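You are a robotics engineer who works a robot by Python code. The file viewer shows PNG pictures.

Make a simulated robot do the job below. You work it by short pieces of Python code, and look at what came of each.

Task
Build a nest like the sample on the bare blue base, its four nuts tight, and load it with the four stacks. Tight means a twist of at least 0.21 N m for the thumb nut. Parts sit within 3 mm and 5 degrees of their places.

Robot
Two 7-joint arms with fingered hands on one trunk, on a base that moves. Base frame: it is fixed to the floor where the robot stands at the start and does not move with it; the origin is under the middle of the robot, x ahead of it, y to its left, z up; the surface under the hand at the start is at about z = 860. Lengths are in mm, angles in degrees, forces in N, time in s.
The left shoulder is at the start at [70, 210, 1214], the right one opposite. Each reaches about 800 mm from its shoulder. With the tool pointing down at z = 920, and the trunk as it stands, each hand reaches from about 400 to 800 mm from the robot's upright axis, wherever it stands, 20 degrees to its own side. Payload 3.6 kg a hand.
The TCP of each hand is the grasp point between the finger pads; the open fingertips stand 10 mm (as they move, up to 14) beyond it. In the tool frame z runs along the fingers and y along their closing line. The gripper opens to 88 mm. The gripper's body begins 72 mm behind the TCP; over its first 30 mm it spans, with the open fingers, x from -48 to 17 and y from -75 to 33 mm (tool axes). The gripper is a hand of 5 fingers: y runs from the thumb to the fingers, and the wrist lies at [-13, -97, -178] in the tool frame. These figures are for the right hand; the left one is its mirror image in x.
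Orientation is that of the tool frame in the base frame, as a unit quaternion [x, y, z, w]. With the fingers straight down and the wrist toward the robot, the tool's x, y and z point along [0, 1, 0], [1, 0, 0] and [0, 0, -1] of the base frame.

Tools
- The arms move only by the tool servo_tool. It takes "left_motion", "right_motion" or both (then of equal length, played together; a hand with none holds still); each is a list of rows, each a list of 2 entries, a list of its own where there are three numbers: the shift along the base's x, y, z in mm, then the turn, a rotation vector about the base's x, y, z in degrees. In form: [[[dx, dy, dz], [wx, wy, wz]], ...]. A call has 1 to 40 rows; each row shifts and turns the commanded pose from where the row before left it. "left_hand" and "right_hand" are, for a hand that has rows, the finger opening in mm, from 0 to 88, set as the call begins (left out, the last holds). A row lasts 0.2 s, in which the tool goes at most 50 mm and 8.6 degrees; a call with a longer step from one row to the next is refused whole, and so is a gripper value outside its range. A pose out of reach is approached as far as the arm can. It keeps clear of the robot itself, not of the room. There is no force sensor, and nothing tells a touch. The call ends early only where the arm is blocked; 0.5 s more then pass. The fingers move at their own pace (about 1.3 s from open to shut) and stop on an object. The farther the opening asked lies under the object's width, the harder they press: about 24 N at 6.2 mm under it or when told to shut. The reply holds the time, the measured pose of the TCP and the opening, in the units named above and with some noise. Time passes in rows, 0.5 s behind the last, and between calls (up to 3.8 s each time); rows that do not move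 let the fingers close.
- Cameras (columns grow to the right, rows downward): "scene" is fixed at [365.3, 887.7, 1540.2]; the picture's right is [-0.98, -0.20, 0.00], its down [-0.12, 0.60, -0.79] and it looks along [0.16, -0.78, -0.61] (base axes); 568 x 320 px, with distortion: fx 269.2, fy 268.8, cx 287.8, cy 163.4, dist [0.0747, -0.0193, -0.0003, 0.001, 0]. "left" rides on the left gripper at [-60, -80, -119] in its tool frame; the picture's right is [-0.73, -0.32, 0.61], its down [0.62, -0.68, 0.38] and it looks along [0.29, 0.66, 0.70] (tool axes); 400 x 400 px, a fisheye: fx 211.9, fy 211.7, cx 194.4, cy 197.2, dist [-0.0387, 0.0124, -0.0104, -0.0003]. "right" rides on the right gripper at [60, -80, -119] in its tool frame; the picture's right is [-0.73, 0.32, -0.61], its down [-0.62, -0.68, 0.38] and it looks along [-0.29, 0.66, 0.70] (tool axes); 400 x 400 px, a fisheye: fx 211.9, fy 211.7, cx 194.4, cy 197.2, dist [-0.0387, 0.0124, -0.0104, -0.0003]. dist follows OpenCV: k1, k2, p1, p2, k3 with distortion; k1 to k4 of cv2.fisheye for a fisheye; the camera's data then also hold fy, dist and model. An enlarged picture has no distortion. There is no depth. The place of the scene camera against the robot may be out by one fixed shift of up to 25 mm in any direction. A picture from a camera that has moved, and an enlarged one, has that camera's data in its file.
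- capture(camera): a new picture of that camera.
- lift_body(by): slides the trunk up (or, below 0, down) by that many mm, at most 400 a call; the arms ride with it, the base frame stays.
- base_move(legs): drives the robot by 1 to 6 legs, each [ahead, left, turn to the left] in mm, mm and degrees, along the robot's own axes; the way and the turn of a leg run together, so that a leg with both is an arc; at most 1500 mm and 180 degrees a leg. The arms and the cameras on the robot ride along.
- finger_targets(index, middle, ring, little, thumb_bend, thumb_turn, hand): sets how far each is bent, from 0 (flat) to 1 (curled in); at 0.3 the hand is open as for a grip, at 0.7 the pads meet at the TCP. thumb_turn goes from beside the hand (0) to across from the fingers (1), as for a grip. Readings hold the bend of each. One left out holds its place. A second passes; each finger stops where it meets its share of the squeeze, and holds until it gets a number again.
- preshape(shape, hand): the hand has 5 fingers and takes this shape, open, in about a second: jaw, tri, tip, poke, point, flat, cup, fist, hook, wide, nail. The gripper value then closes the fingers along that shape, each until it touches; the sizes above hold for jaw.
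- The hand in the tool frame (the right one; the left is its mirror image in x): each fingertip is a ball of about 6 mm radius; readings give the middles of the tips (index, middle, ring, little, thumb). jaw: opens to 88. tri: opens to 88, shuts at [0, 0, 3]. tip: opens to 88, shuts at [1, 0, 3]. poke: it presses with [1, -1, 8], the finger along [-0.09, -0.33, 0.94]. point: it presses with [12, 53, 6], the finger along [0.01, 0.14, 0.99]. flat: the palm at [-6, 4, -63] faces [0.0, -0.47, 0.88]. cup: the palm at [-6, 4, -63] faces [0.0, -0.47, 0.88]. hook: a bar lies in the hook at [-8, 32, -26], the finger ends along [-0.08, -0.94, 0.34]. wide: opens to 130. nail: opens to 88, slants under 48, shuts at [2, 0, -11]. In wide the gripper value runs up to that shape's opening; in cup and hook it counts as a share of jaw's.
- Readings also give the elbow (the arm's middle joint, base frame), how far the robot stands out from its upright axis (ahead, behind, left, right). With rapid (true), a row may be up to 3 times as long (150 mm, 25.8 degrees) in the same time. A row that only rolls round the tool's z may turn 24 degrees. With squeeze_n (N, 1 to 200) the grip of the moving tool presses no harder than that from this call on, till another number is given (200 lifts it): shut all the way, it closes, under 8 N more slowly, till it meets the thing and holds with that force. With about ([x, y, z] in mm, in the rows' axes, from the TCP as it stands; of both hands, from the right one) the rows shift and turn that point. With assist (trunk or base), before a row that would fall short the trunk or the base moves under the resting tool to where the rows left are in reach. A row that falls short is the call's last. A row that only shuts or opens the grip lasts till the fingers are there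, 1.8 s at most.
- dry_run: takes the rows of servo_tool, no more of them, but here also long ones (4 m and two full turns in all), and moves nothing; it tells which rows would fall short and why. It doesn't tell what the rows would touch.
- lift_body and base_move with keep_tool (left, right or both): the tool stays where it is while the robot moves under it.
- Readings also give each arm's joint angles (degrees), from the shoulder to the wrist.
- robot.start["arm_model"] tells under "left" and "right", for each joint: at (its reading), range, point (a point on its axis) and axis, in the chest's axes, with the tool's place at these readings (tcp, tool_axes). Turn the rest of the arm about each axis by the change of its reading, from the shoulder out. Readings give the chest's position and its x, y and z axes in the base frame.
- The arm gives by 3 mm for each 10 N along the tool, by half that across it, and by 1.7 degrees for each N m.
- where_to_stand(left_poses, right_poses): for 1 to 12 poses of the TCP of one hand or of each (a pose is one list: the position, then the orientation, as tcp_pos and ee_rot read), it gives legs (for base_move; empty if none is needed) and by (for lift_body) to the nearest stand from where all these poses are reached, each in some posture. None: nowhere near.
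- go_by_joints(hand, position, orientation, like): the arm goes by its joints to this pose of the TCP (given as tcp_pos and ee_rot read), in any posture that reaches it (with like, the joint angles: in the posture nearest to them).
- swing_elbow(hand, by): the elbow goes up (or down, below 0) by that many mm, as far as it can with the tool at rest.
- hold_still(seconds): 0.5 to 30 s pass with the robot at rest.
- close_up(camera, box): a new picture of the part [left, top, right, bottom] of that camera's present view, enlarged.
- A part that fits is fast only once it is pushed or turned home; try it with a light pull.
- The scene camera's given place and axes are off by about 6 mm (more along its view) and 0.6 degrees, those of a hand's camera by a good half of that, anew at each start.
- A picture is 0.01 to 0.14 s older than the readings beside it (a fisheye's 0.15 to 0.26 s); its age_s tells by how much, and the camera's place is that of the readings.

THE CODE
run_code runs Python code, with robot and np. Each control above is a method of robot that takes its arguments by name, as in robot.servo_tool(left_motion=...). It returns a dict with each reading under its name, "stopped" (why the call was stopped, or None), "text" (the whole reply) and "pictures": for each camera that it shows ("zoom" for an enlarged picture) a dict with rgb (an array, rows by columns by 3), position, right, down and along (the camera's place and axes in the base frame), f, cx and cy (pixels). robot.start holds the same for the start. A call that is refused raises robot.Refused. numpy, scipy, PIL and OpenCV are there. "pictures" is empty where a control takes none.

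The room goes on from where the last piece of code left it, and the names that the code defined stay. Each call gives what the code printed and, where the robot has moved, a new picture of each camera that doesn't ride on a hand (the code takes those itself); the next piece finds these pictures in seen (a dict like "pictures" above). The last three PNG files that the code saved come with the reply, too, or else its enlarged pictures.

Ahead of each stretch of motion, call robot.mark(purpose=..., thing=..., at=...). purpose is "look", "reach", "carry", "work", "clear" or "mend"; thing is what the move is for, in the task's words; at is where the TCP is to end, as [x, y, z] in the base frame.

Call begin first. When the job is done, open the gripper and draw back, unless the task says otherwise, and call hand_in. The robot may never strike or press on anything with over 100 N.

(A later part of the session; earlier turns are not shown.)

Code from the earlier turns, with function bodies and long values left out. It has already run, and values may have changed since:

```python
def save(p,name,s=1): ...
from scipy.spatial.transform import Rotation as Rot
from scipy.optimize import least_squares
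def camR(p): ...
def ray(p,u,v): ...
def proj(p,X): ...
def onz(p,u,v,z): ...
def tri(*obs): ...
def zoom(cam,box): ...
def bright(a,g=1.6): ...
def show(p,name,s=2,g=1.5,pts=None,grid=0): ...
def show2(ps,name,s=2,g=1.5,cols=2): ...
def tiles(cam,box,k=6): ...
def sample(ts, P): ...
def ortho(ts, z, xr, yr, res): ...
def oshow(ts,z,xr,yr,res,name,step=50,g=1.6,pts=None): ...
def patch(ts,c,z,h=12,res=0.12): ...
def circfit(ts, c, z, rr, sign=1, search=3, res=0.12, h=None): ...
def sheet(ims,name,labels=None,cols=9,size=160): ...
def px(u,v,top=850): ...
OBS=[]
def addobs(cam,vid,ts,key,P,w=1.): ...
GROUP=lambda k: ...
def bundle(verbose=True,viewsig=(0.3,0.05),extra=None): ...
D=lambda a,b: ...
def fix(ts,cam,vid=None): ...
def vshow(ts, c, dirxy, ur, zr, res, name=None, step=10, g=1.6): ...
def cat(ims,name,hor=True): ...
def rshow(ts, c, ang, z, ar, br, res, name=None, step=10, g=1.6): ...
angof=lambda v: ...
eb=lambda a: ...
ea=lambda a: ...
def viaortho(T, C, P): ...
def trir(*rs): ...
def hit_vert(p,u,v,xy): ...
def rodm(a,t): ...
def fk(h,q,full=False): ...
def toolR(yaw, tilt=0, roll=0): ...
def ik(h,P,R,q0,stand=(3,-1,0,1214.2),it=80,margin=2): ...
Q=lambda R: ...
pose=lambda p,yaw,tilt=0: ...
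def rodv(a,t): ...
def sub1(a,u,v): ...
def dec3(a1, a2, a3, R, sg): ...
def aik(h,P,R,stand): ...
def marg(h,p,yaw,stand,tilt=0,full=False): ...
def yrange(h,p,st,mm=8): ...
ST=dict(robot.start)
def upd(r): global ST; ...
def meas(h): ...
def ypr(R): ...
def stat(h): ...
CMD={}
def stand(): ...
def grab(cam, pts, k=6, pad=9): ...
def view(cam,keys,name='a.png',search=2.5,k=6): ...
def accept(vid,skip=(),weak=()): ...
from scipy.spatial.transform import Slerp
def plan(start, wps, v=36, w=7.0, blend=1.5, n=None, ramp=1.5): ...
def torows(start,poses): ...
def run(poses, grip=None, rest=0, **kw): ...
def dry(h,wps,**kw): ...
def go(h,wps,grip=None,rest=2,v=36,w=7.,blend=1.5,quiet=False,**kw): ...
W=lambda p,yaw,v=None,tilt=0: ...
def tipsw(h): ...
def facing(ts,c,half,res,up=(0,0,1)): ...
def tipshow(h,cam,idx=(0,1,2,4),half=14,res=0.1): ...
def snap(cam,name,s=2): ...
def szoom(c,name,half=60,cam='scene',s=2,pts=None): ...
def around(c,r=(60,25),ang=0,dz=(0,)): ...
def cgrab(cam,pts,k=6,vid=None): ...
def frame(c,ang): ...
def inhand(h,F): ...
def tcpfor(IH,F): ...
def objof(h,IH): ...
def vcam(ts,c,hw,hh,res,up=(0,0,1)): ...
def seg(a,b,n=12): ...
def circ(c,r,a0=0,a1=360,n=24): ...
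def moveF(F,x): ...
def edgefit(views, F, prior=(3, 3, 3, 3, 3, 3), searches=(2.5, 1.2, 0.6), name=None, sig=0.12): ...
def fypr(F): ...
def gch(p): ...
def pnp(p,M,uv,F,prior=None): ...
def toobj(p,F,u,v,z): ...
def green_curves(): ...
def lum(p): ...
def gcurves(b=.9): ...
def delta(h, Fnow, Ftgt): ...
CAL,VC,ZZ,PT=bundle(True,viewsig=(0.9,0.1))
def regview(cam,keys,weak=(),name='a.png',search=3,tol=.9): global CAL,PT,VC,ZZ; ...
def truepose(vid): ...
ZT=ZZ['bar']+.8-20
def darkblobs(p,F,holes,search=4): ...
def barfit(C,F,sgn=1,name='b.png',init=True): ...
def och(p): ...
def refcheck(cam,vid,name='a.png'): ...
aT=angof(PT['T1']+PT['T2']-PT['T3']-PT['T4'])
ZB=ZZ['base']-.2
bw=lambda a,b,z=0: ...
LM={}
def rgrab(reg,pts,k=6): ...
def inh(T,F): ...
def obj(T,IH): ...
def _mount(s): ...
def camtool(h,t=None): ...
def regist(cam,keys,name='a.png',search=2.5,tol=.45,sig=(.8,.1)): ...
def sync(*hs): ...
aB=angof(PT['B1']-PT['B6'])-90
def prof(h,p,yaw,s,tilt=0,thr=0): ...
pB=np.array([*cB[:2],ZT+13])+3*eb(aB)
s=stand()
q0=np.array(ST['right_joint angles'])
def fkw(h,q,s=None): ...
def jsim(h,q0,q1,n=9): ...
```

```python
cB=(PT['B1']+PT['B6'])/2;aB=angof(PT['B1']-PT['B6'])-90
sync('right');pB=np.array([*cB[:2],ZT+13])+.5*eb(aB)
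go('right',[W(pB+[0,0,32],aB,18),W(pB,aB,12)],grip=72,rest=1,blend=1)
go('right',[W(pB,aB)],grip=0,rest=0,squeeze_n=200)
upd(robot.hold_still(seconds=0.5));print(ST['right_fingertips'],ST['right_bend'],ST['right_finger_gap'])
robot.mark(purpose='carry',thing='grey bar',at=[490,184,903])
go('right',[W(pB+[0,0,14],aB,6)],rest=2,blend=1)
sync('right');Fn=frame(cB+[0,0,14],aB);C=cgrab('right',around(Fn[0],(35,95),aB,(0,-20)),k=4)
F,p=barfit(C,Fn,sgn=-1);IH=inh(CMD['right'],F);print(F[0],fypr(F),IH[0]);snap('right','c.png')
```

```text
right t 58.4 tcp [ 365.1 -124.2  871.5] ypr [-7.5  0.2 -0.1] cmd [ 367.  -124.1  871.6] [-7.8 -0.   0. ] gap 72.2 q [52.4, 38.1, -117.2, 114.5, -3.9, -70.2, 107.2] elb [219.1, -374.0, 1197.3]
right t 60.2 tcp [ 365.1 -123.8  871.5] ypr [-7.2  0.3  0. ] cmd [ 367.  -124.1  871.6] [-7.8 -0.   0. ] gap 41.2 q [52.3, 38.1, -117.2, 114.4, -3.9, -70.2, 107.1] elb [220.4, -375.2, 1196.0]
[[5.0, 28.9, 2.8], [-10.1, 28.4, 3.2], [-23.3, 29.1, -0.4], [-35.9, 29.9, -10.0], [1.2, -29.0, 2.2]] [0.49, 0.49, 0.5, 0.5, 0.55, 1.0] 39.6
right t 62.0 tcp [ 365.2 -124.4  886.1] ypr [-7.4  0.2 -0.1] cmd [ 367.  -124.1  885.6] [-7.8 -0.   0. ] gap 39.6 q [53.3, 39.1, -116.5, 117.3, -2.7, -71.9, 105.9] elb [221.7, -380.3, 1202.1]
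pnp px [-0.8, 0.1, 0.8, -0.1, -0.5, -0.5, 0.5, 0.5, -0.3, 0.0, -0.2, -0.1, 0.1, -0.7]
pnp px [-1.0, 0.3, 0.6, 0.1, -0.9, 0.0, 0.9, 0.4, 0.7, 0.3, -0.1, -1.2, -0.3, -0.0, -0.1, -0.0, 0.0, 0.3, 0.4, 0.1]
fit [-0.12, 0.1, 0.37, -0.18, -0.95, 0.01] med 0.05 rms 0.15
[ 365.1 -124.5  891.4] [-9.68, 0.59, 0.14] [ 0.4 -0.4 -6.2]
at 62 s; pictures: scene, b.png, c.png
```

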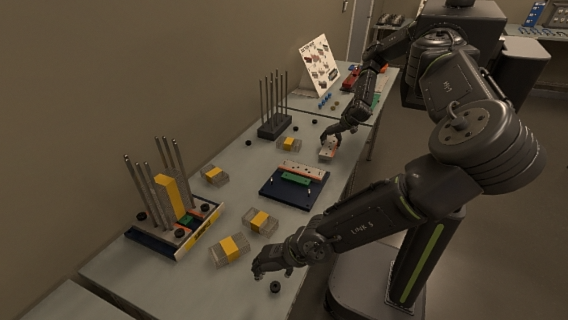

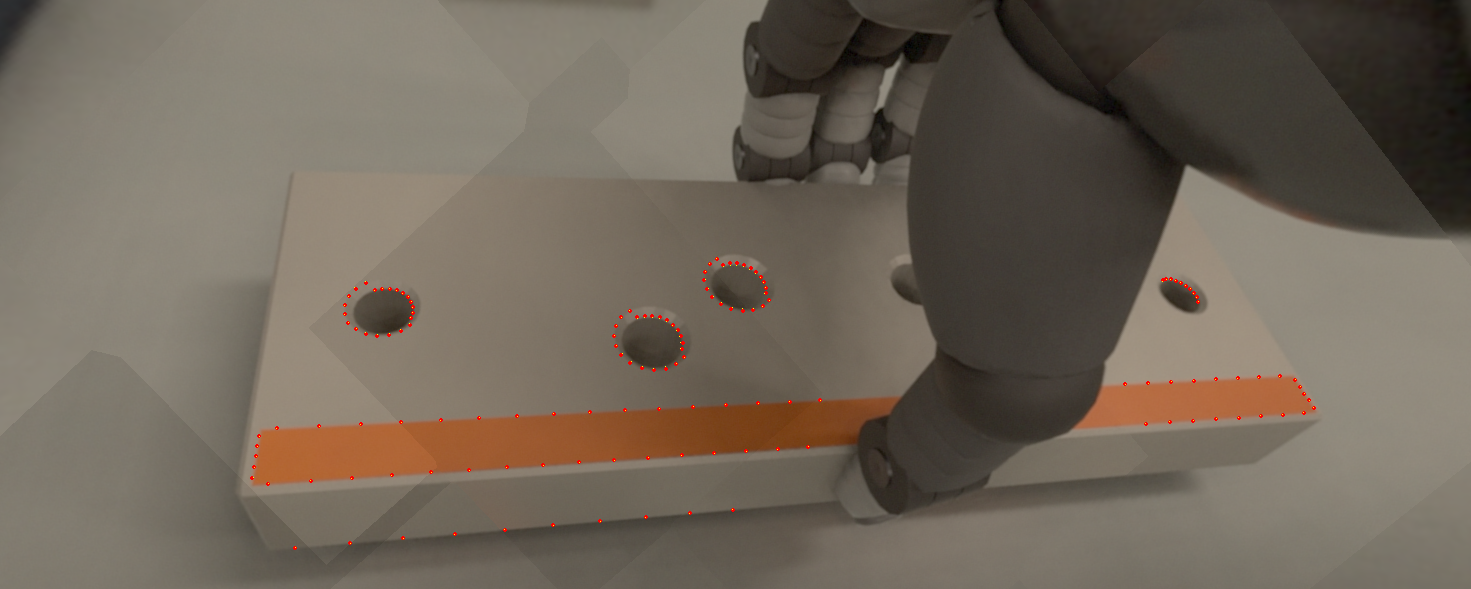

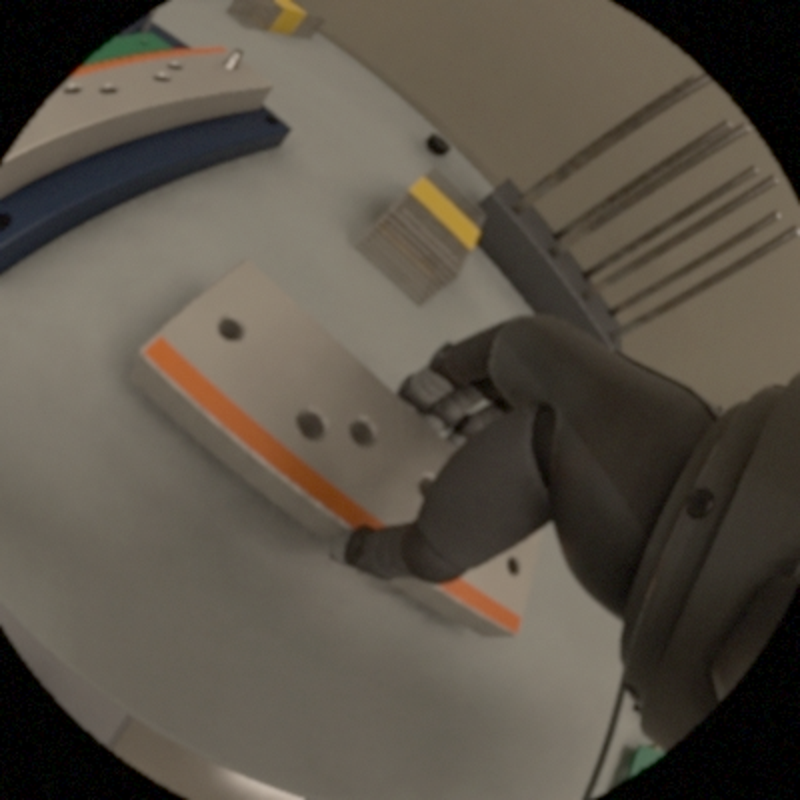

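```python
HOLE={}
for s,nm in((-1,'R'),(1,'L')):
    for i,(a,b) in enumerate([(33.5,48),(17,59),(-17,59),(-33.5,48)]): HOLE[nm+str(i+1)]=(a,s*b);LM[nm+str(i+1)]=(bw(a,s*b,20),(6.0,6.25),0,.8)
for k in list(LM):
    if k[0]=='B': del LM[k]
hov=tcpfor(IH,frame(bw(0,55,ZZ['stud']-ZB+20+6),aT+90));print(hov[0],ypr(hov[1]))
p0,R0=CMD['right'];Rm=Slerp([0,1],Rot.from_matrix([R0,hov[1]]))
wp=[(p0+[8,0,58],Rm(.05).as_matrix(),16),(hov[0]+[-3,-8,18],Rm(.97).as_matrix()),(hov[0],hov[1],9)]
d=dry('right',wp,v=26,w=6)
if 'fall short' not in d['text']:
    go('right',wp,rest=4,v=26,w=6)
    rg=regist('right',['T2','T4','E1','E2','R1','R2','R3','R4','K2','K4','K1','K3'])
    Fn=obj(rg['tool'],IH);C=rgrab(rg,around(Fn[0],(35,95),aT+90,(0,-20)),k=4);F,p=barfit(C,Fn,sgn=-1);print(F[0],fypr(F),Fn[0],fypr(Fn))
    print(LM['T3'][0],LM['T1'][0],[F[0]+F[1]@[0,s*74,-20] for s in(1,-1)]);z=szoom(F[0],'c.png',70)
```

```text
[490.3 184.6 928.7] [78.   0.7 -0.2]
21 every row is in reach
right fingertips at the last pose, as now bent (base frame): [[492.0, 215.0, 927.0], [506.0, 212.0, 926.0], [519.0, 208.0, 930.0], [532.0, 206.0, 940.0], [484.0, 157.0, 926.0]]
right t 68.0 tcp [492.4 185.5 929.8] ypr [78.1  0.8 -0. ] cmd [490.3 184.6 928.7] [78.   0.7 -0.2] gap 39.0 q [66.1, -10.8, -111.1, 61.6, 90.6, -28.9, -22.7] elb [347.5, -144.0, 1235.7]
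reg right [-2.79, 0.16, -0.19, -0.23, -0.08, 0.08] {'T2': 0.34, 'T4': 0.05, 'E1': 0.15, 'E2': 0.14, 'R1': 0.27, 'R2': 0.45, 'R4': 0.05, 'K3': 0.13}
pnp px [-0.7, 0.0, 0.7, -0.1, -0.5, -0.2, 0.5, 0.3, -0.0, 0.1, -0.4, 0.0, -0.3, -0.3]
pnp px [-1.0, -0.2, 0.7, 0.5, -0.8, 0.2, 0.8, 0.1, 0.9, 0.2, -0.1, -1.0, -0.5, 0.0, 0.1, -0.2, 0.2, -0.2, 0.4, 0.2]
fit [-0.09, -0.17, 0.37, 0.57, -0.04, 0.07] med 0.08 rms 0.16
[489.5 185.1 934.1] [75.46, 0.33, 0.61] [489.3 185.5 934.8] [75.74, 0.19, 0.19]
[418.1 202.4 908.9] [561.5 166.  908.9] [array([417.6, 203.7, 914.9]), array([560.9, 166.5, 913.4])]
at 68 s; pictures: scene, a.png, b.png, c.png
```

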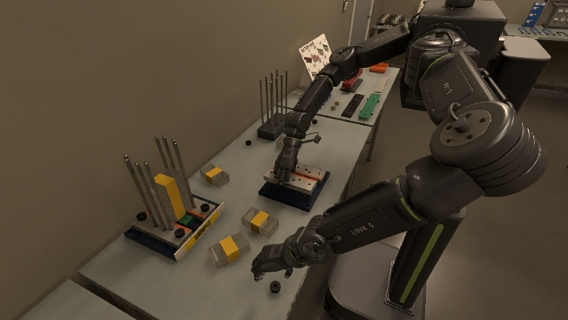

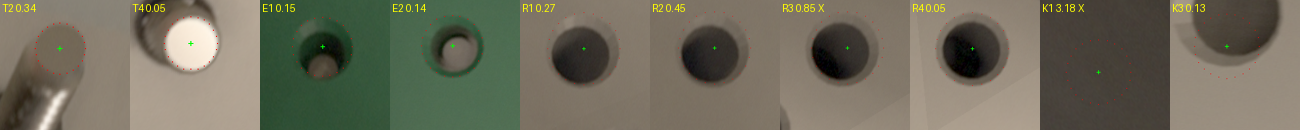

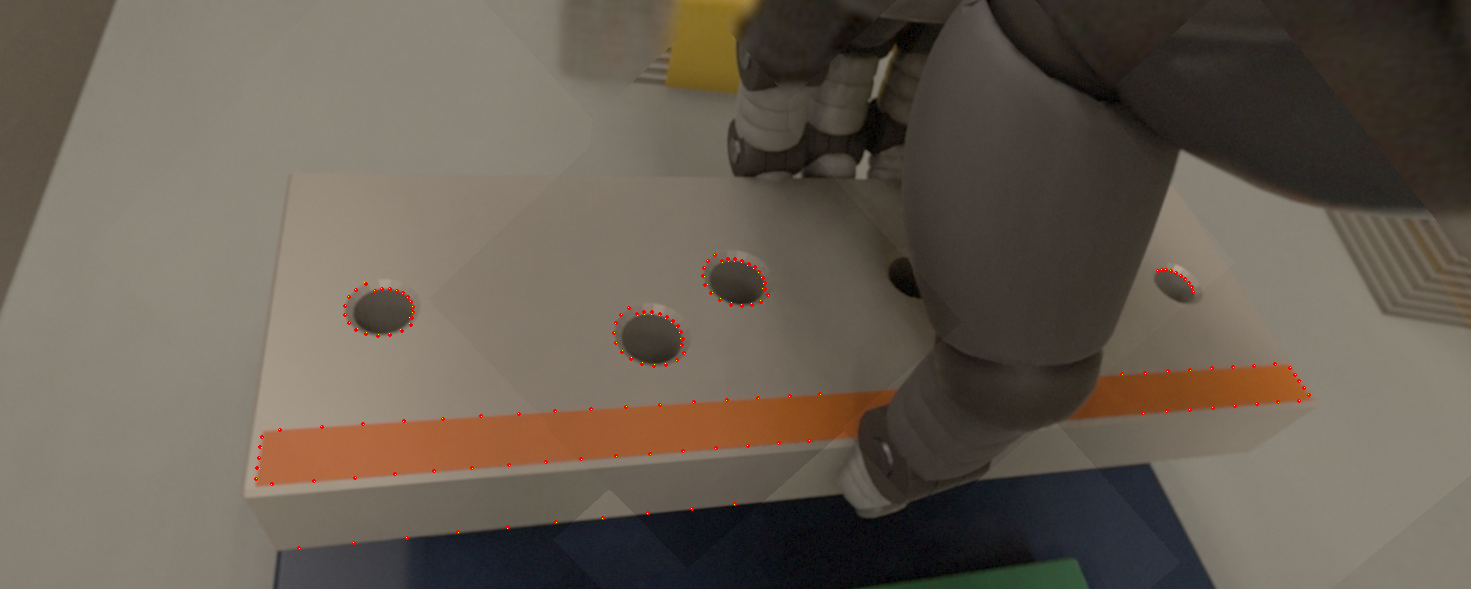

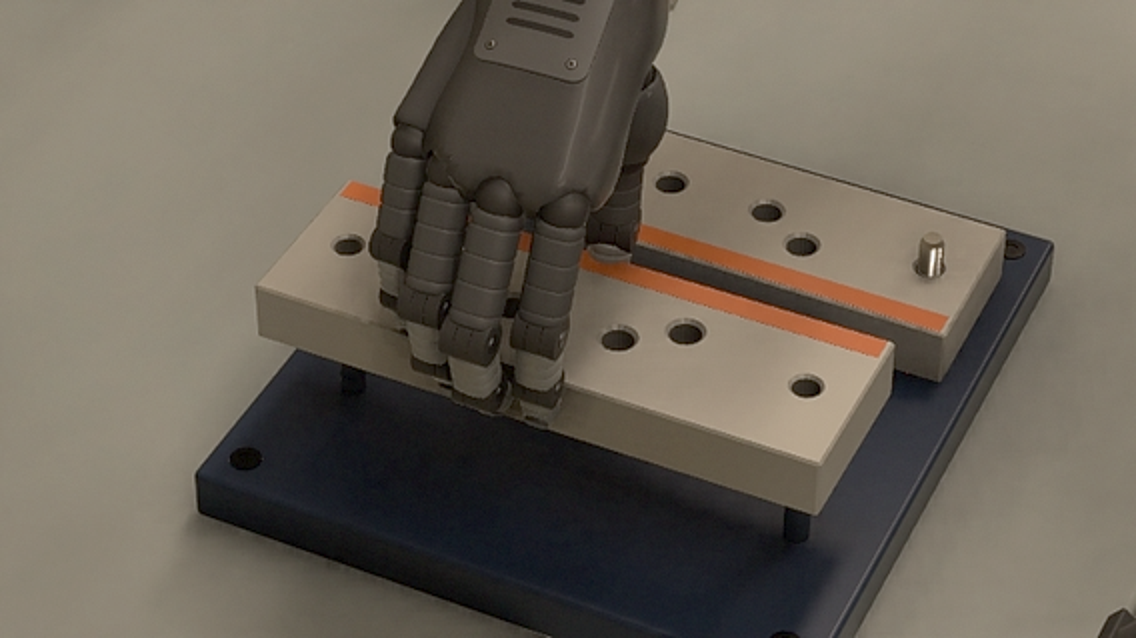

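```python
for k,(a,b) in HOLE.items(): LM[k]=(bw(a,b,19.2),(4.5,5.15),1,.7)
OBS2=[(o[0],o[1],o[2],o[3],o[4],PT[o[5]].copy(),o[6]) for o in OBS if o[0]!='scene']
def regist(cam,keys,name='a.png',search=2.5,tol=.45,sig=(.8,.1),store=True):
    raw,ok=grab(cam,[LM[k][0] for k in keys]);C=fix(raw,cam);keys=[k for k,o in zip(keys,ok) if o];c0=C[0];o=c0['position'];R=camR(c0);D=[];ims=[];Pf=[]
    for k in keys:
        P,r,s,im=circfit(C,LM[k][0],LM[k][0][2],LM[k][1],sign=LM[k][2],search=search);d=P-o;D.append(d/np.linalg.norm(d));ims.append(im);Pf.append(P)
    X=np.array([LM[k][0] for k in keys]);w=np.array([LM[k][3] for k in keys]);D=np.array(D)
    def err(x):
        q=X-o-x[:3];n=np.linalg.norm(q,axis=1)[:,None];return q-n*(D@Rot.from_rotvec(np.radians(x[3:])).as_matrix().T)
    def solve(use): return least_squares(lambda x:np.r_[(err(x)*(w*use)[:,None]/.12).ravel(),x[:3]/sig[0],x[3:]/sig[1]],np.zeros(6),loss='soft_l1').x
    dd=(np.array(Pf)-X)[:,:2];sc=[(w*(np.linalg.norm(dd-x,axis=1)<1.)).sum()-.05*np.linalg.norm(x) for x in dd];use=np.linalg.norm(dd-dd[np.argmax(sc)],axis=1)<1.2
    for _ in range(2):
        x=solve(use);e=np.linalg.norm(err(x),axis=1);use=e<tol/np.sqrt(w)
    x=solve(use);e=np.linalg.norm(err(x),axis=1)
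    if name: sheet(ims,name,['%s %.2f%s'%(k,ee,'' if u else ' X') for k,ee,u in zip(keys,e,use)],cols=10,size=130)
    print('reg',cam,np.round(x,2).tolist(),{k:round(float(ee),2) for k,ee,u in zip(keys,e,use) if u})
    if store and use.sum()>=4:
        vid='%s%.1f'%(cam,ST['time']);OBS2[:]=[q for q in OBS2 if q[1]!=vid];Rr=camR(raw[0]);u_,_,vt=np.linalg.svd(Rr)
        for i in np.nonzero(use)[0]: OBS2.append((cam,vid,np.array(raw[0]['position'],float),u_@vt,R@D[i],X[i],w[i]))
    Qw=Rot.from_rotvec(np.radians(x[3:])).as_matrix();reg=dict(o=o,t=x[:3],Q=Qw,cam=cam,n=int(use.sum()))
    if cam!='scene': p,Rt=camtool(cam,raw[-1]);reg['tool']=(o+x[:3]+Qw@(p-o),Qw@Rt)
    return reg
def recal(cam):
    ob=[o for o in OBS2 if o[0]==cam];vs=sorted({o[1] for o in ob});G=[[o for o in ob if o[1]==v] for v in vs]
    G=[(g[0][2],g[0][3],np.array([o[4] for o in g]),np.array([o[5] for o in g]),np.array([o[6] for o in g])) for g in G]
    def res(x):
        r=[x[:3]/2.2,x[3:6]/.25]
        for i,(pos,R,D,X,w) in enumerate(G):
            d=x[6+6*i:12+6*i];c=x[:6]+d;q=((X-pos)@R.T-c[:3])@Rot.from_rotvec(np.radians(c[3:])).as_matrix();n=np.linalg.norm(q,axis=1)[:,None]
            r+=[((q-n*D)*w[:,None]/(.12+n*.0003)).ravel(),d[:3]/.7,d[3:]/.08]
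        return np.concatenate(r)
    s=least_squares(res,np.r_[CAL[cam],np.zeros(6*len(vs))],loss='soft_l1');CAL[cam]=s.x[:6];print(cam,'cal',np.round(s.x[:6],2).tolist(),'view dev rms',s.x[6:].reshape(-1,6).std(0).round(2).tolist(),len(vs))
ks=['T2','T4','E1','E2','R1','R2','R3','R4']
rg=regist('right',ks,search=4,sig=(2,.2));recal('right');rg=regist('right',ks)
Fn=F;C=rgrab(rg,around(Fn[0],(35,95),aT+90,(0,-20)),k=4);F,p=barfit(C,Fn,sgn=-1,name=None);print(F[0],fypr(F))
print(LM['T3'][0],LM['T1'][0],[F[0]+F[1]@[0,s*74,-20] for s in(1,-1)])
rs=regist('scene',['K1','K4','T4','R2','R3','R4'],name='b.png',sig=(.5,.03))
hs=[F[0]+F[1]@[a,b,-.8] for a,b in[(0,74),(-7,33.5),(4,17),(0,-74)]];Cs=rgrab(rs,hs)
for h_,r_ in zip(hs,(4.3,5.1,5.1,4.3)): print(circfit(Cs,h_,h_[2],(r_-.9,r_))[0]-h_)
```

```text
reg right [-2.41, -0.01, 0.41, -0.15, 0.04, 0.04] {'T4': 0.04, 'E1': 0.12, 'E2': 0.01, 'R1': 0.16, 'R2': 0.13, 'R3': 0.06, 'R4': 0.11}
right cal [-1.24, -0.86, -0.11, -0.06, -0.09, 0.02] view dev rms [0.68, 0.38, 0.78, 0.03, 0.03, 0.02] 4
reg right [-1.86, -0.12, 0.24, -0.06, 0.02, 0.03] {'T2': 0.06, 'T4': 0.04, 'E1': 0.2, 'E2': 0.03, 'R1': 0.12, 'R2': 0.1, 'R3': 0.08, 'R4': 0.1}
pnp px [-0.3, -0.1, 0.3, 0.1, -1.0, -0.9, 0.9, 0.9, -0.0, 0.2, -0.0, 0.1, -0.4, -0.2]
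pnp px [-0.4, -0.3, 0.3, 0.6, -1.4, -0.4, 1.3, 0.7, 0.5, 0.3, -0.3, -0.9, -0.2, 0.0, 0.1, -0.2, 0.1, -0.2, 0.4, 0.2]
fit [-0.06, -0.13, 0.3, 0.53, 0.01, 0.09] med 0.07 rms 0.15
[489.7 185.  934.8] [75.37, 0.2, 0.65]
[418.1 202.4 908.9] [561.5 166.  908.9] [array([417.8, 203.7, 915.7]), array([561. , 166.3, 914. ])]
reg scene [-0.05, 0.21, 0.16, -0.0, -0.0, -0.0] {'K1': 0.15, 'K4': 0.21, 'R2': 0.19, 'R3': 0.29, 'R4': 0.21}
[ 0.2 -1.   0. ]
[ 0.2 -0.6  0. ]
[ 0.2 -0.8  0. ]
[ 0.2 -0.7  0. ]
at 68 s; pictures: a.png, b.png
```

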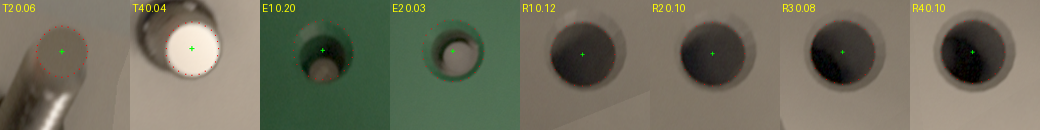

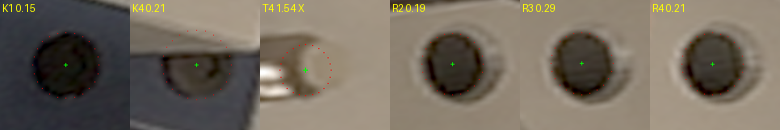

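```python
F=moveF(F,np.array([.15,-.28,.41,-.2,0,0]));IH=inh(rg['tool'],F);CMD['right']=rg['tool']
t1=tcpfor(IH,frame(bw(0,55,ZZ['stud']-ZB+20+2),aT+90));t2=(t1[0]-[0,0,12],t1[1])
go('right',[(t1[0],t1[1],2),(t2[0],t2[1],3)],rest=2,w=1,blend=.5)
rg=regist('right',ks)
Fn=obj(rg['tool'],IH);C=rgrab(rg,around(Fn[0],(35,95),aT+90,(0,-20)),k=4);F,p=barfit(C,Fn,sgn=-1);print(F[0],fypr(F),Fn[0],fypr(Fn),rg['tool'][0])
print(LM['T3'][0],LM['T1'][0],[F[0]+F[1]@[0,s*74,-20] for s in(1,-1)]);z=szoom(F[0],'c.png',70)
```

```text
right t 69.8 tcp [493.  185.2 913.5] ypr [78.1  1.  -0.5] cmd [490.7 185.3 912.7] [78.3  1.1 -0.4] gap 39.0 q [57.2, -9.4, -100.3, 59.3, 79.0, -34.7, -26.0] elb [328.6, -144.2, 1197.1]
reg right [-1.9, 0.42, 0.72, -0.02, 0.03, 0.02] {'E1': 0.15, 'E2': 0.05, 'R1': 0.22, 'R2': 0.13, 'R3': 0.05, 'R4': 0.12}
pnp px [-0.7, 0.0, 0.7, -0.1, -0.7, -0.4, 0.7, 0.5, -0.0, 0.3, -0.4, 0.0, -0.5, -0.1]
pnp px [-1.1, -0.2, 0.6, 0.6, -1.0, 0.0, 1.0, 0.4, 1.2, 0.2, -0.3, -1.1, -0.5, 0.0, 0.1, -0.2, 0.2, -0.2, 0.4, 0.2]
fit [-0.12, -0.23, 0.47, 0.73, -0.06, 0.09] med 0.07 rms 0.16
[488.9 183.8 919.5] [75.82, -0.18, -0.19] [488.8 183.6 919.8] [75.51, 0.03, -0.12] [489.7 184.7 913.7]
[418.1 202.4 908.9] [561.5 166.  908.9] [array([417.3, 202. , 899.2]), array([560.7, 165.7, 899.7])]
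at 70 s; pictures: scene, a.png, b.png, c.png
```

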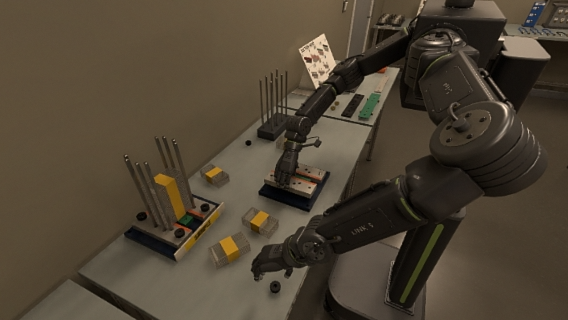

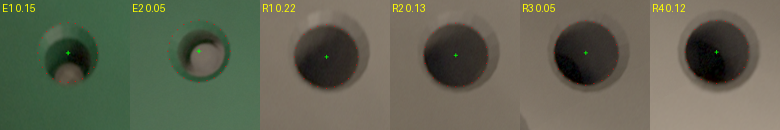

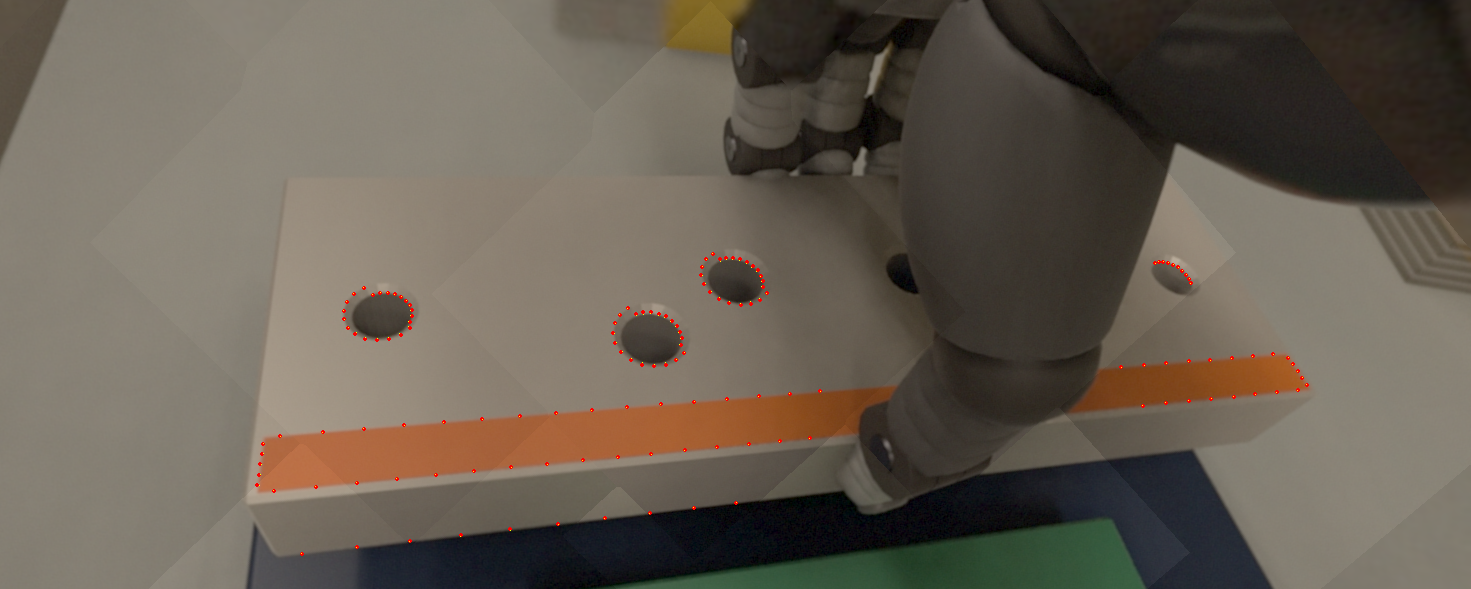

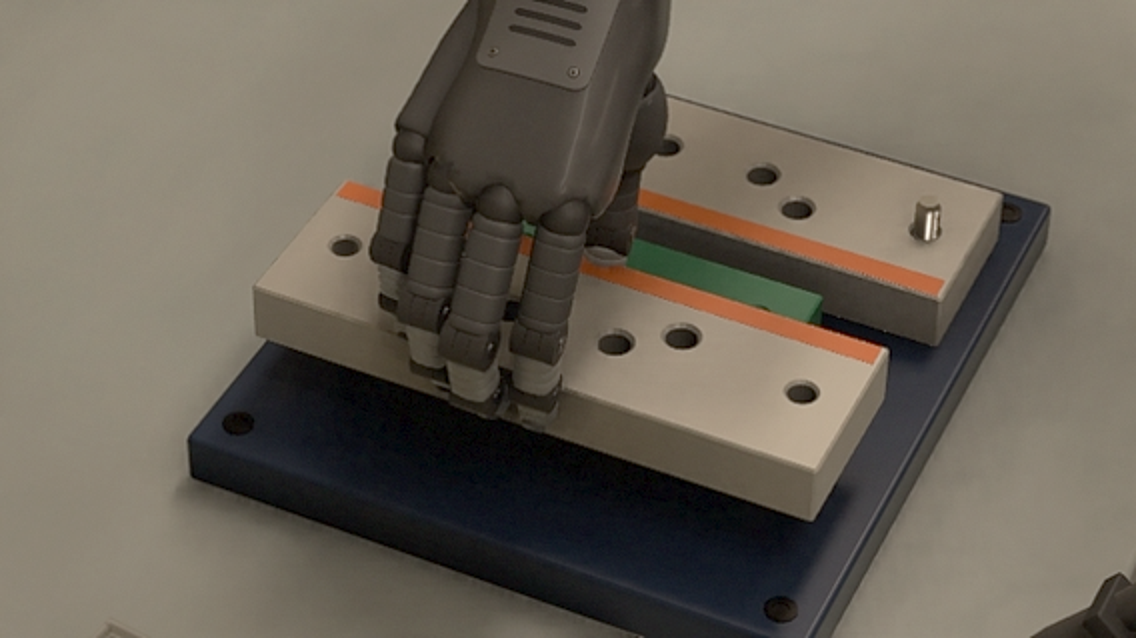

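```python
p,R=CMD['right'];go('right',[(p+[.4,0,-11.5],R,3.5)],rest=1,blend=.5)
robot.mark(purpose='clear',thing='grey bar',at=[490,184,950])
p,R=CMD['right'];run({'right':[(p,R),(p,R),(p+[0,0,2],R)]},{'right':70})
go('right',[(p+[0,0,50],R,18)],rest=3)
rg=regist('right',ks+['T3','T1','L1','L2','L3','L4','K3']);recal('right')
Fn=frame(bw(0,55,20),aT+90);C=rgrab(rg,around(Fn[0],(35,95),aT+90,(0,-20)),k=4)
rshow(C,Fn[0],aT+90,Fn[0][2],(-60,40),(-100,100),.15,'b.png');z=szoom(CMD['right'][0]+[0,-40,80],'c.png',130,s=2.5)
```

```text
right t 71.0 tcp [490.5 185.9 902.4] ypr [77.8  1.1 -0.7] cmd [491.1 185.3 901.2] [78.3  1.1 -0.4] gap 39.0 q [51.3, -9.8, -92.8, 56.6, 73.1, -38.3, -30.1] elb [315.2, -143.3, 1177.8]
right t 76.4 tcp [490.1 185.8 951.2] ypr [78.1  1.1 -0.6] cmd [491.1 185.3 951.2] [78.3  1.1 -0.4] gap 72.3 q [55.9, -6.8, -91.3, 66.8, 69.9, -43.2, -21.4] elb [327.5, -158.5, 1195.3]
reg right [-1.88, 0.75, 0.29, -0.03, -0.0, -0.12] {'T4': 0.06, 'E1': 0.22, 'E2': 0.34, 'R1': 0.06, 'R2': 0.11, 'R3': 0.11, 'R4': 0.15, 'T3': 0.05, 'L2': 0.28, 'L3': 0.27, 'L4': 0.19, 'K3': 0.44}
right cal [-1.78, -1.51, -0.57, -0.1, -0.07, -0.0] view dev rms [0.65, 0.65, 0.67, 0.03, 0.03, 0.03] 6
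at 76 s; pictures: scene, a.png, b.png, c.png
```

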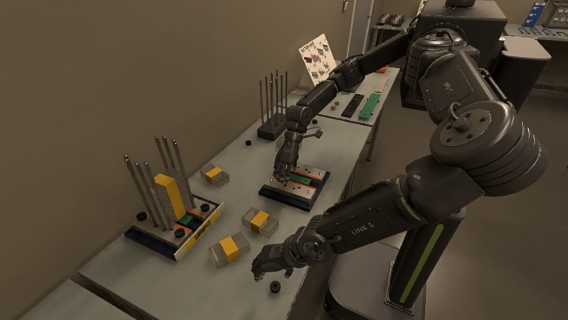

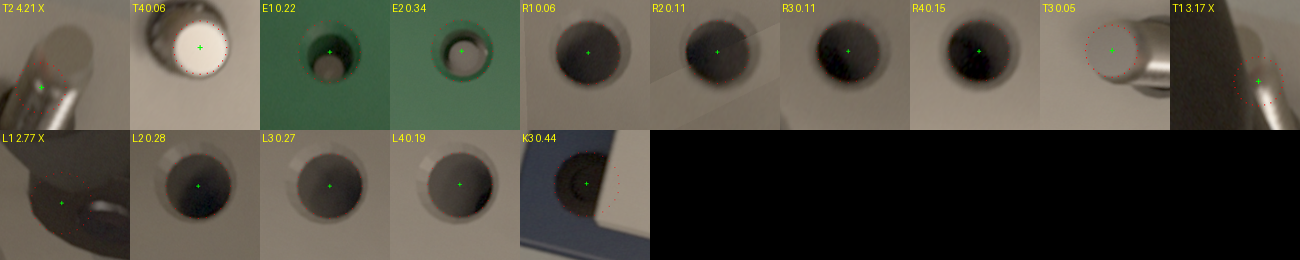

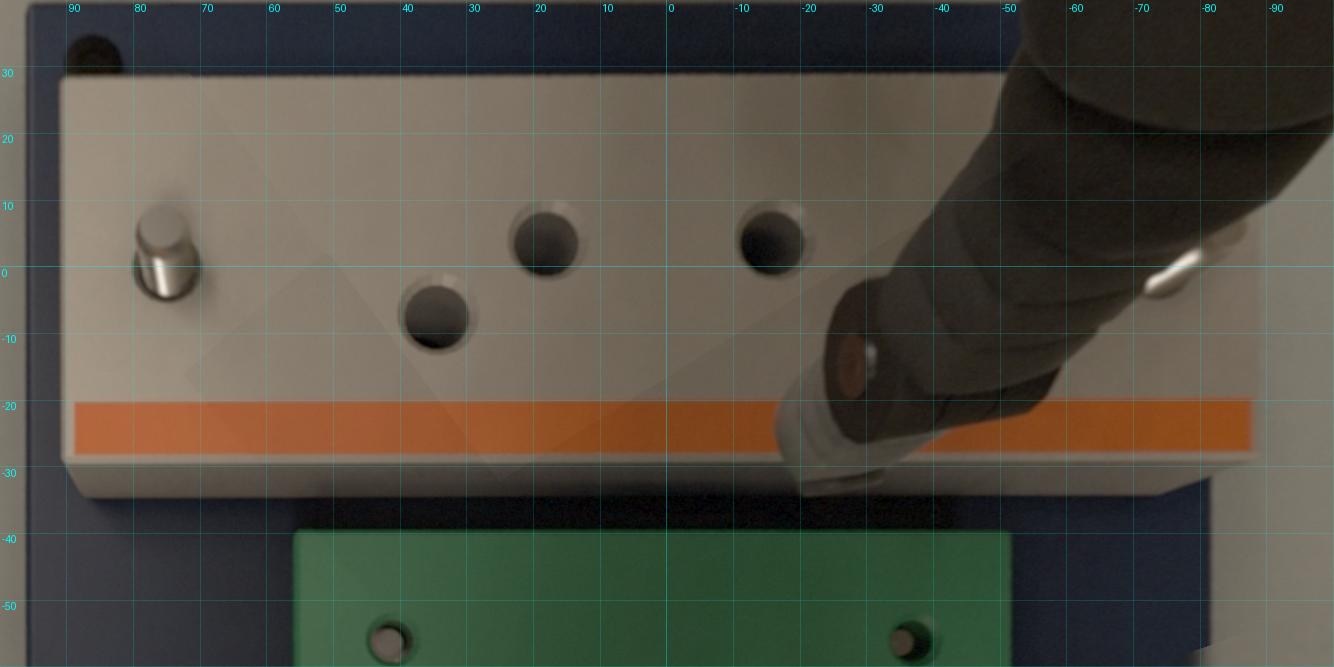

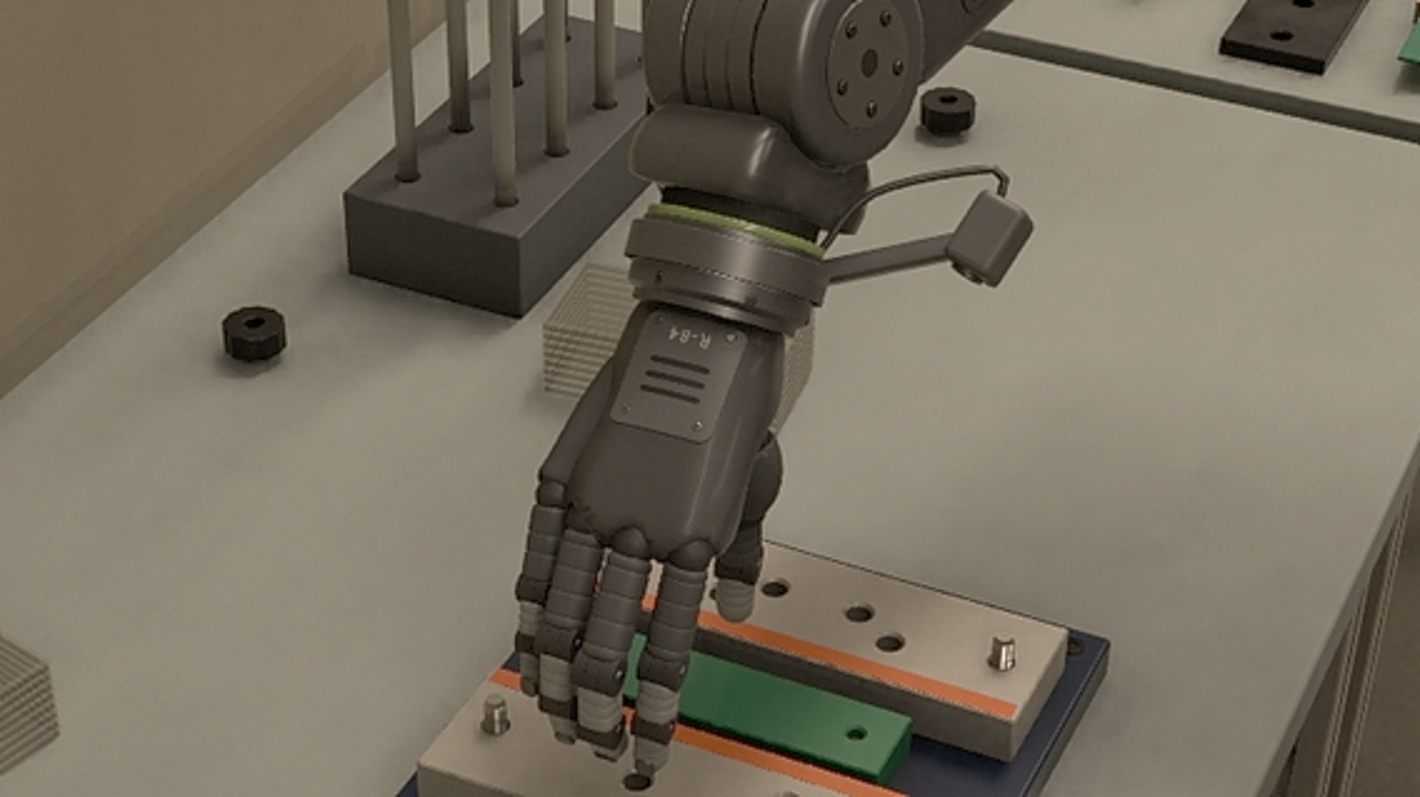

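```python
ZHAND=z;THAND=camtool('right')
def nat(h,p,yaw,s,tilt=0):
    r=aik(h,p,toolR(yaw,tilt),s)
    if r is None: return -99,None,None
    q,mg,E=r;Rz=rodm(np.array([0,0,1.]),np.radians(s[2]));El=(E-[s[0],s[1],s[3]])@Rz;sg=1 if h=='left' else -1
    m=np.where((q[:,5]<5)&(q[:,2]<0)&(sg*El[:,1]>180),mg,-98);i=m.argmax();return m[i],q[i],E[i]
st=stand()
for zc in(1214,1290,1364):
    s=(*st[:3],zc);print(zc)
    for h in('left','right'):
        for k in('T1','T2','T3','T4'):
            ys=np.arange(-220,221,10);ok=[int(y) for y in ys if nat(h,(*LM[k][0][:2],915),y,s)[0]>4]
            ok=[y for y in ok if (y<90 if h=='left' else y>-110)];print('  ',h,k,min(ok),max(ok),len(ok),end=';')
        print()
def sweep(h,pre,p,y0,y1):
    ps=[]
    for w_ in pre: ps.append(w_[:2])
    ys=np.arange(y0,y1+np.sign(y1-y0),10*np.sign(y1-y0));ps+=[(np.array(p,float),toolR(y)) for y in ys]
    r=robot.dry_run(**{h+'_motion':torows(CMD[h],ps)});t=r['text'].split('\n')[0]
    import re;m=re.search(r'fall short: row (\d+)',t)
    if m: i=int(m.group(1))-1-len(pre);return (int(ys[i]) if i>=0 else 'pre',t[t.find('('):][:70])
    return 'all'
sync()
for k in('T1','T2','T3','T4'):
    p=(*LM[k][0][:2],915);print(k,'R',sweep('right',[],p,70,-110),sweep('right',[],p,70,200));print(k,'L',sweep('left',[W((470,350,980),-50)],p,-80,-220),sweep('left',[W((470,350,980),-50)],p,-80,90))
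```

```text
1214
   left T1 -160 50 22;   left T2 -180 70 26;   left T3 -220 -80 15;   left T4 -220 80 16;
Traceback (most recent call last):
  File "code59", line 14, in <module>
    ok=[y for y in ok if (y<90 if h=='left' else y>-110)];print('  ',h,k,min(ok),max(ok),len(ok),end=';')
                                                                         ~~~^^^^
ValueError: min() iterable argument is empty
at 76 s; pictures: none, as the robot has not moved
```

```python
def nat(h,p,yaw,s,tilt=0):
    r=aik(h,p,toolR(yaw,tilt),s)
    if r is None: return -99,None,None
    q,mg,E=r;Rz=rodm(np.array([0,0,1.]),np.radians(s[2]));El=(E-[s[0],s[1],s[3]])@Rz;sg=1 if h=='left' else -1
    m=np.where((q[:,5]<5)&(q[:,2]<0)&((sg*El[:,1]>180)|(El[:,0]>250)),mg,-98);i=m.argmax();return m[i],q[i],E[i]
def runs(ok):
    out=[]
    for y in ok:
        if out and y-out[-1][1]==10: out[-1][1]=y
        else: out.append([y,y])
    return out
for zc in(1214,1290,1364):
    s=(*st[:3],zc);print(zc)
    for h in('left','right'):
        print('  ',h,[(k,runs([int(y) for y in (np.arange(-240,100,10) if h=='left' else np.arange(-120,220,10)) if nat(h,(*LM[k][0][:2],915),y,s)[0]>3])) for k in('T1','T2','T3','T4')])
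def sweep(h,pre,p,y0,y1):
    ps=[]
    for w_ in pre: ps.append(w_[:2])
    ys=np.arange(y0,y1+np.sign(y1-y0),10*np.sign(y1-y0));ps+=[(np.array(p,float),toolR(y)) for y in ys]
    r=robot.dry_run(**{h+'_motion':torows(CMD[h],ps)});t=r['text'].split('\n')[0]
    import re;m=re.search(r'fall short: row (\d+)',t)
    if m: i=int(m.group(1))-1-len(pre);return (int(ys[i]) if i>=0 else 'pre',t[t.find('('):][:60])
    return 'all'
sync()
for k in('T1','T2','T3','T4'):
    p=(*LM[k][0][:2],915);print(k,'R',sweep('right',[],p,70,-110),sweep('right',[],p,70,200));print(k,'L',sweep('left',[W((470,350,980),-50)],p,-80,-220),sweep('left',[W((470,350,980),-50)],p,-80,90))
```

```text
1214
   left [('T1', [[-170, 50], [70, 70]]), ('T2', [[-180, 80]]), ('T3', [[-240, -70]]), ('T4', [[-240, -90], [60, 90]])]
   right [('T1', [[-10, 100]]), ('T2', [[-40, 130]]), ('T3', [[20, 140]]), ('T4', [[-10, 180]])]
1290
   left [('T1', [[-180, 80]]), ('T2', [[-190, 70]]), ('T3', [[-240, -30]]), ('T4', [[-240, -10], [60, 90]])]
   right [('T1', [[0, 90]]), ('T2', [[-40, 130]]), ('T3', [[10, 130]]), ('T4', [[0, 180]])]
1364
   left [('T1', [[-190, 80]]), ('T2', [[-180, 70]]), ('T3', [[-240, 30], [90, 90]]), ('T4', [[-240, 10], [70, 90]])]
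   right [('T1', [[10, 70]]), ('T2', [[-40, 110]]), ('T3', [[10, 120]]), ('T4', [[-10, 170]])]
T1 R (0, "(row 8: the arm would meet the robot's body; short by 0.0 mm") (80, "(row 2: the arm would meet the robot's body; short by 0.0 mm")
T1 L all (-30, '(row 7: the arm would meet the other arm; short by 0.0 mm an')
T2 R (-60, "(row 14: the arm would meet the robot's body; short by 0.0 m") (130, '(row 7: the arm is stretched; short by 2.0 mm and 12.0 degre')
T2 L (-80, '(row 2: the arm would meet the other arm; short by 62.0 mm a') (-80, '(row 2: the arm would meet the other arm; short by 62.0 mm a')
T3 R (0, "(row 8: the arm would meet the robot's body; short by 0.0 mm") (130, "(row 7: the arm would meet the robot's body; short by 0.0 mm")
T3 L (-170, '(row 11: the arm would meet the other arm; short by 0.0 mm a') (50, "(row 15: the arm would meet the robot's body; short by 0.0 m")
T4 R (-40, '(row 12: joint 2, 6 at its end (1 is at the shoulder); short') (190, "(row 13: the arm would meet the robot's body; short by 0.0 m")
T4 L (-80, '(row 2: joint 1 at its end (1 is at the shoulder); short by ') (-80, '(row 2: joint 1 at its end (1 is at the shoulder); short by ')
at 76 s; pictures: scene
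```

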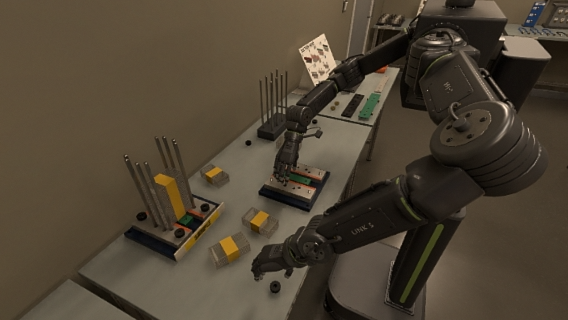

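```python
robot.mark(purpose='reach',thing='thumb nut',at=[463,-362,940])
wp=[W((470,0,985),55),W((*PT['N4'][:2],945),25)]
d=dry('right',wp+[W((*PT['N4'][:2],873),25)])
if 'fall short' not in d['text']: go('right',wp,grip=46,rest=0,v=42)
robot.mark(purpose='reach',thing='thumb nut',at=[458,540,873])
r=upd(robot.preshape(shape='tri',hand='left'));print(ST['left_fingertips'],ST['left_finger_gap'],ST['left_bend'])
snap('left','a.png');z=szoom(CMD['left'][0]+[0,0,20],'b.png',70)
sync('left');C=cgrab('left',around(PT['N1'],(18,18),0,(0,-18)));Cs=cgrab('scene',around(PT['N1'],(18,18),0,(0,-18)))
cat([rshow(c,PT['N1'],0,876.2,(-22,22),(-22,22),.08,step=5,g=2.4) for c in(C,Cs)],'c.png');print(PT['N1'])
```

```text
19 every row is in reach
right fingertips at the last pose, as now bent (base frame): [[497.0, -339.0, 869.0], [503.0, -352.0, 870.0], [510.0, -364.0, 874.0], [513.0, -377.0, 886.0], [424.0, -379.0, 870.0]]
right t 80.7 tcp [ 462.4 -360.   946.6] ypr [25.3  0.1  0.1] cmd [ 462.2 -359.4  945. ] [25. -0.  0.] gap 45.7 q [52.6, 65.2, -85.2, 90.2, 87.9, -25.1, -21.9] elb [126.7, -453.0, 1276.3]
[[-6.2, 48.1, 3.1], [8.6, 49.3, 3.4], [20.6, -6.1, -43.2], [30.6, -7.7, -46.2], [0.4, -48.8, 2.5]] 86.3 [0.32, 0.3, 0.92, 0.92, 0.3, 0.98]
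[459.8 538.  875.4]
at 82 s; pictures: scene, a.png, b.png, c.png
```

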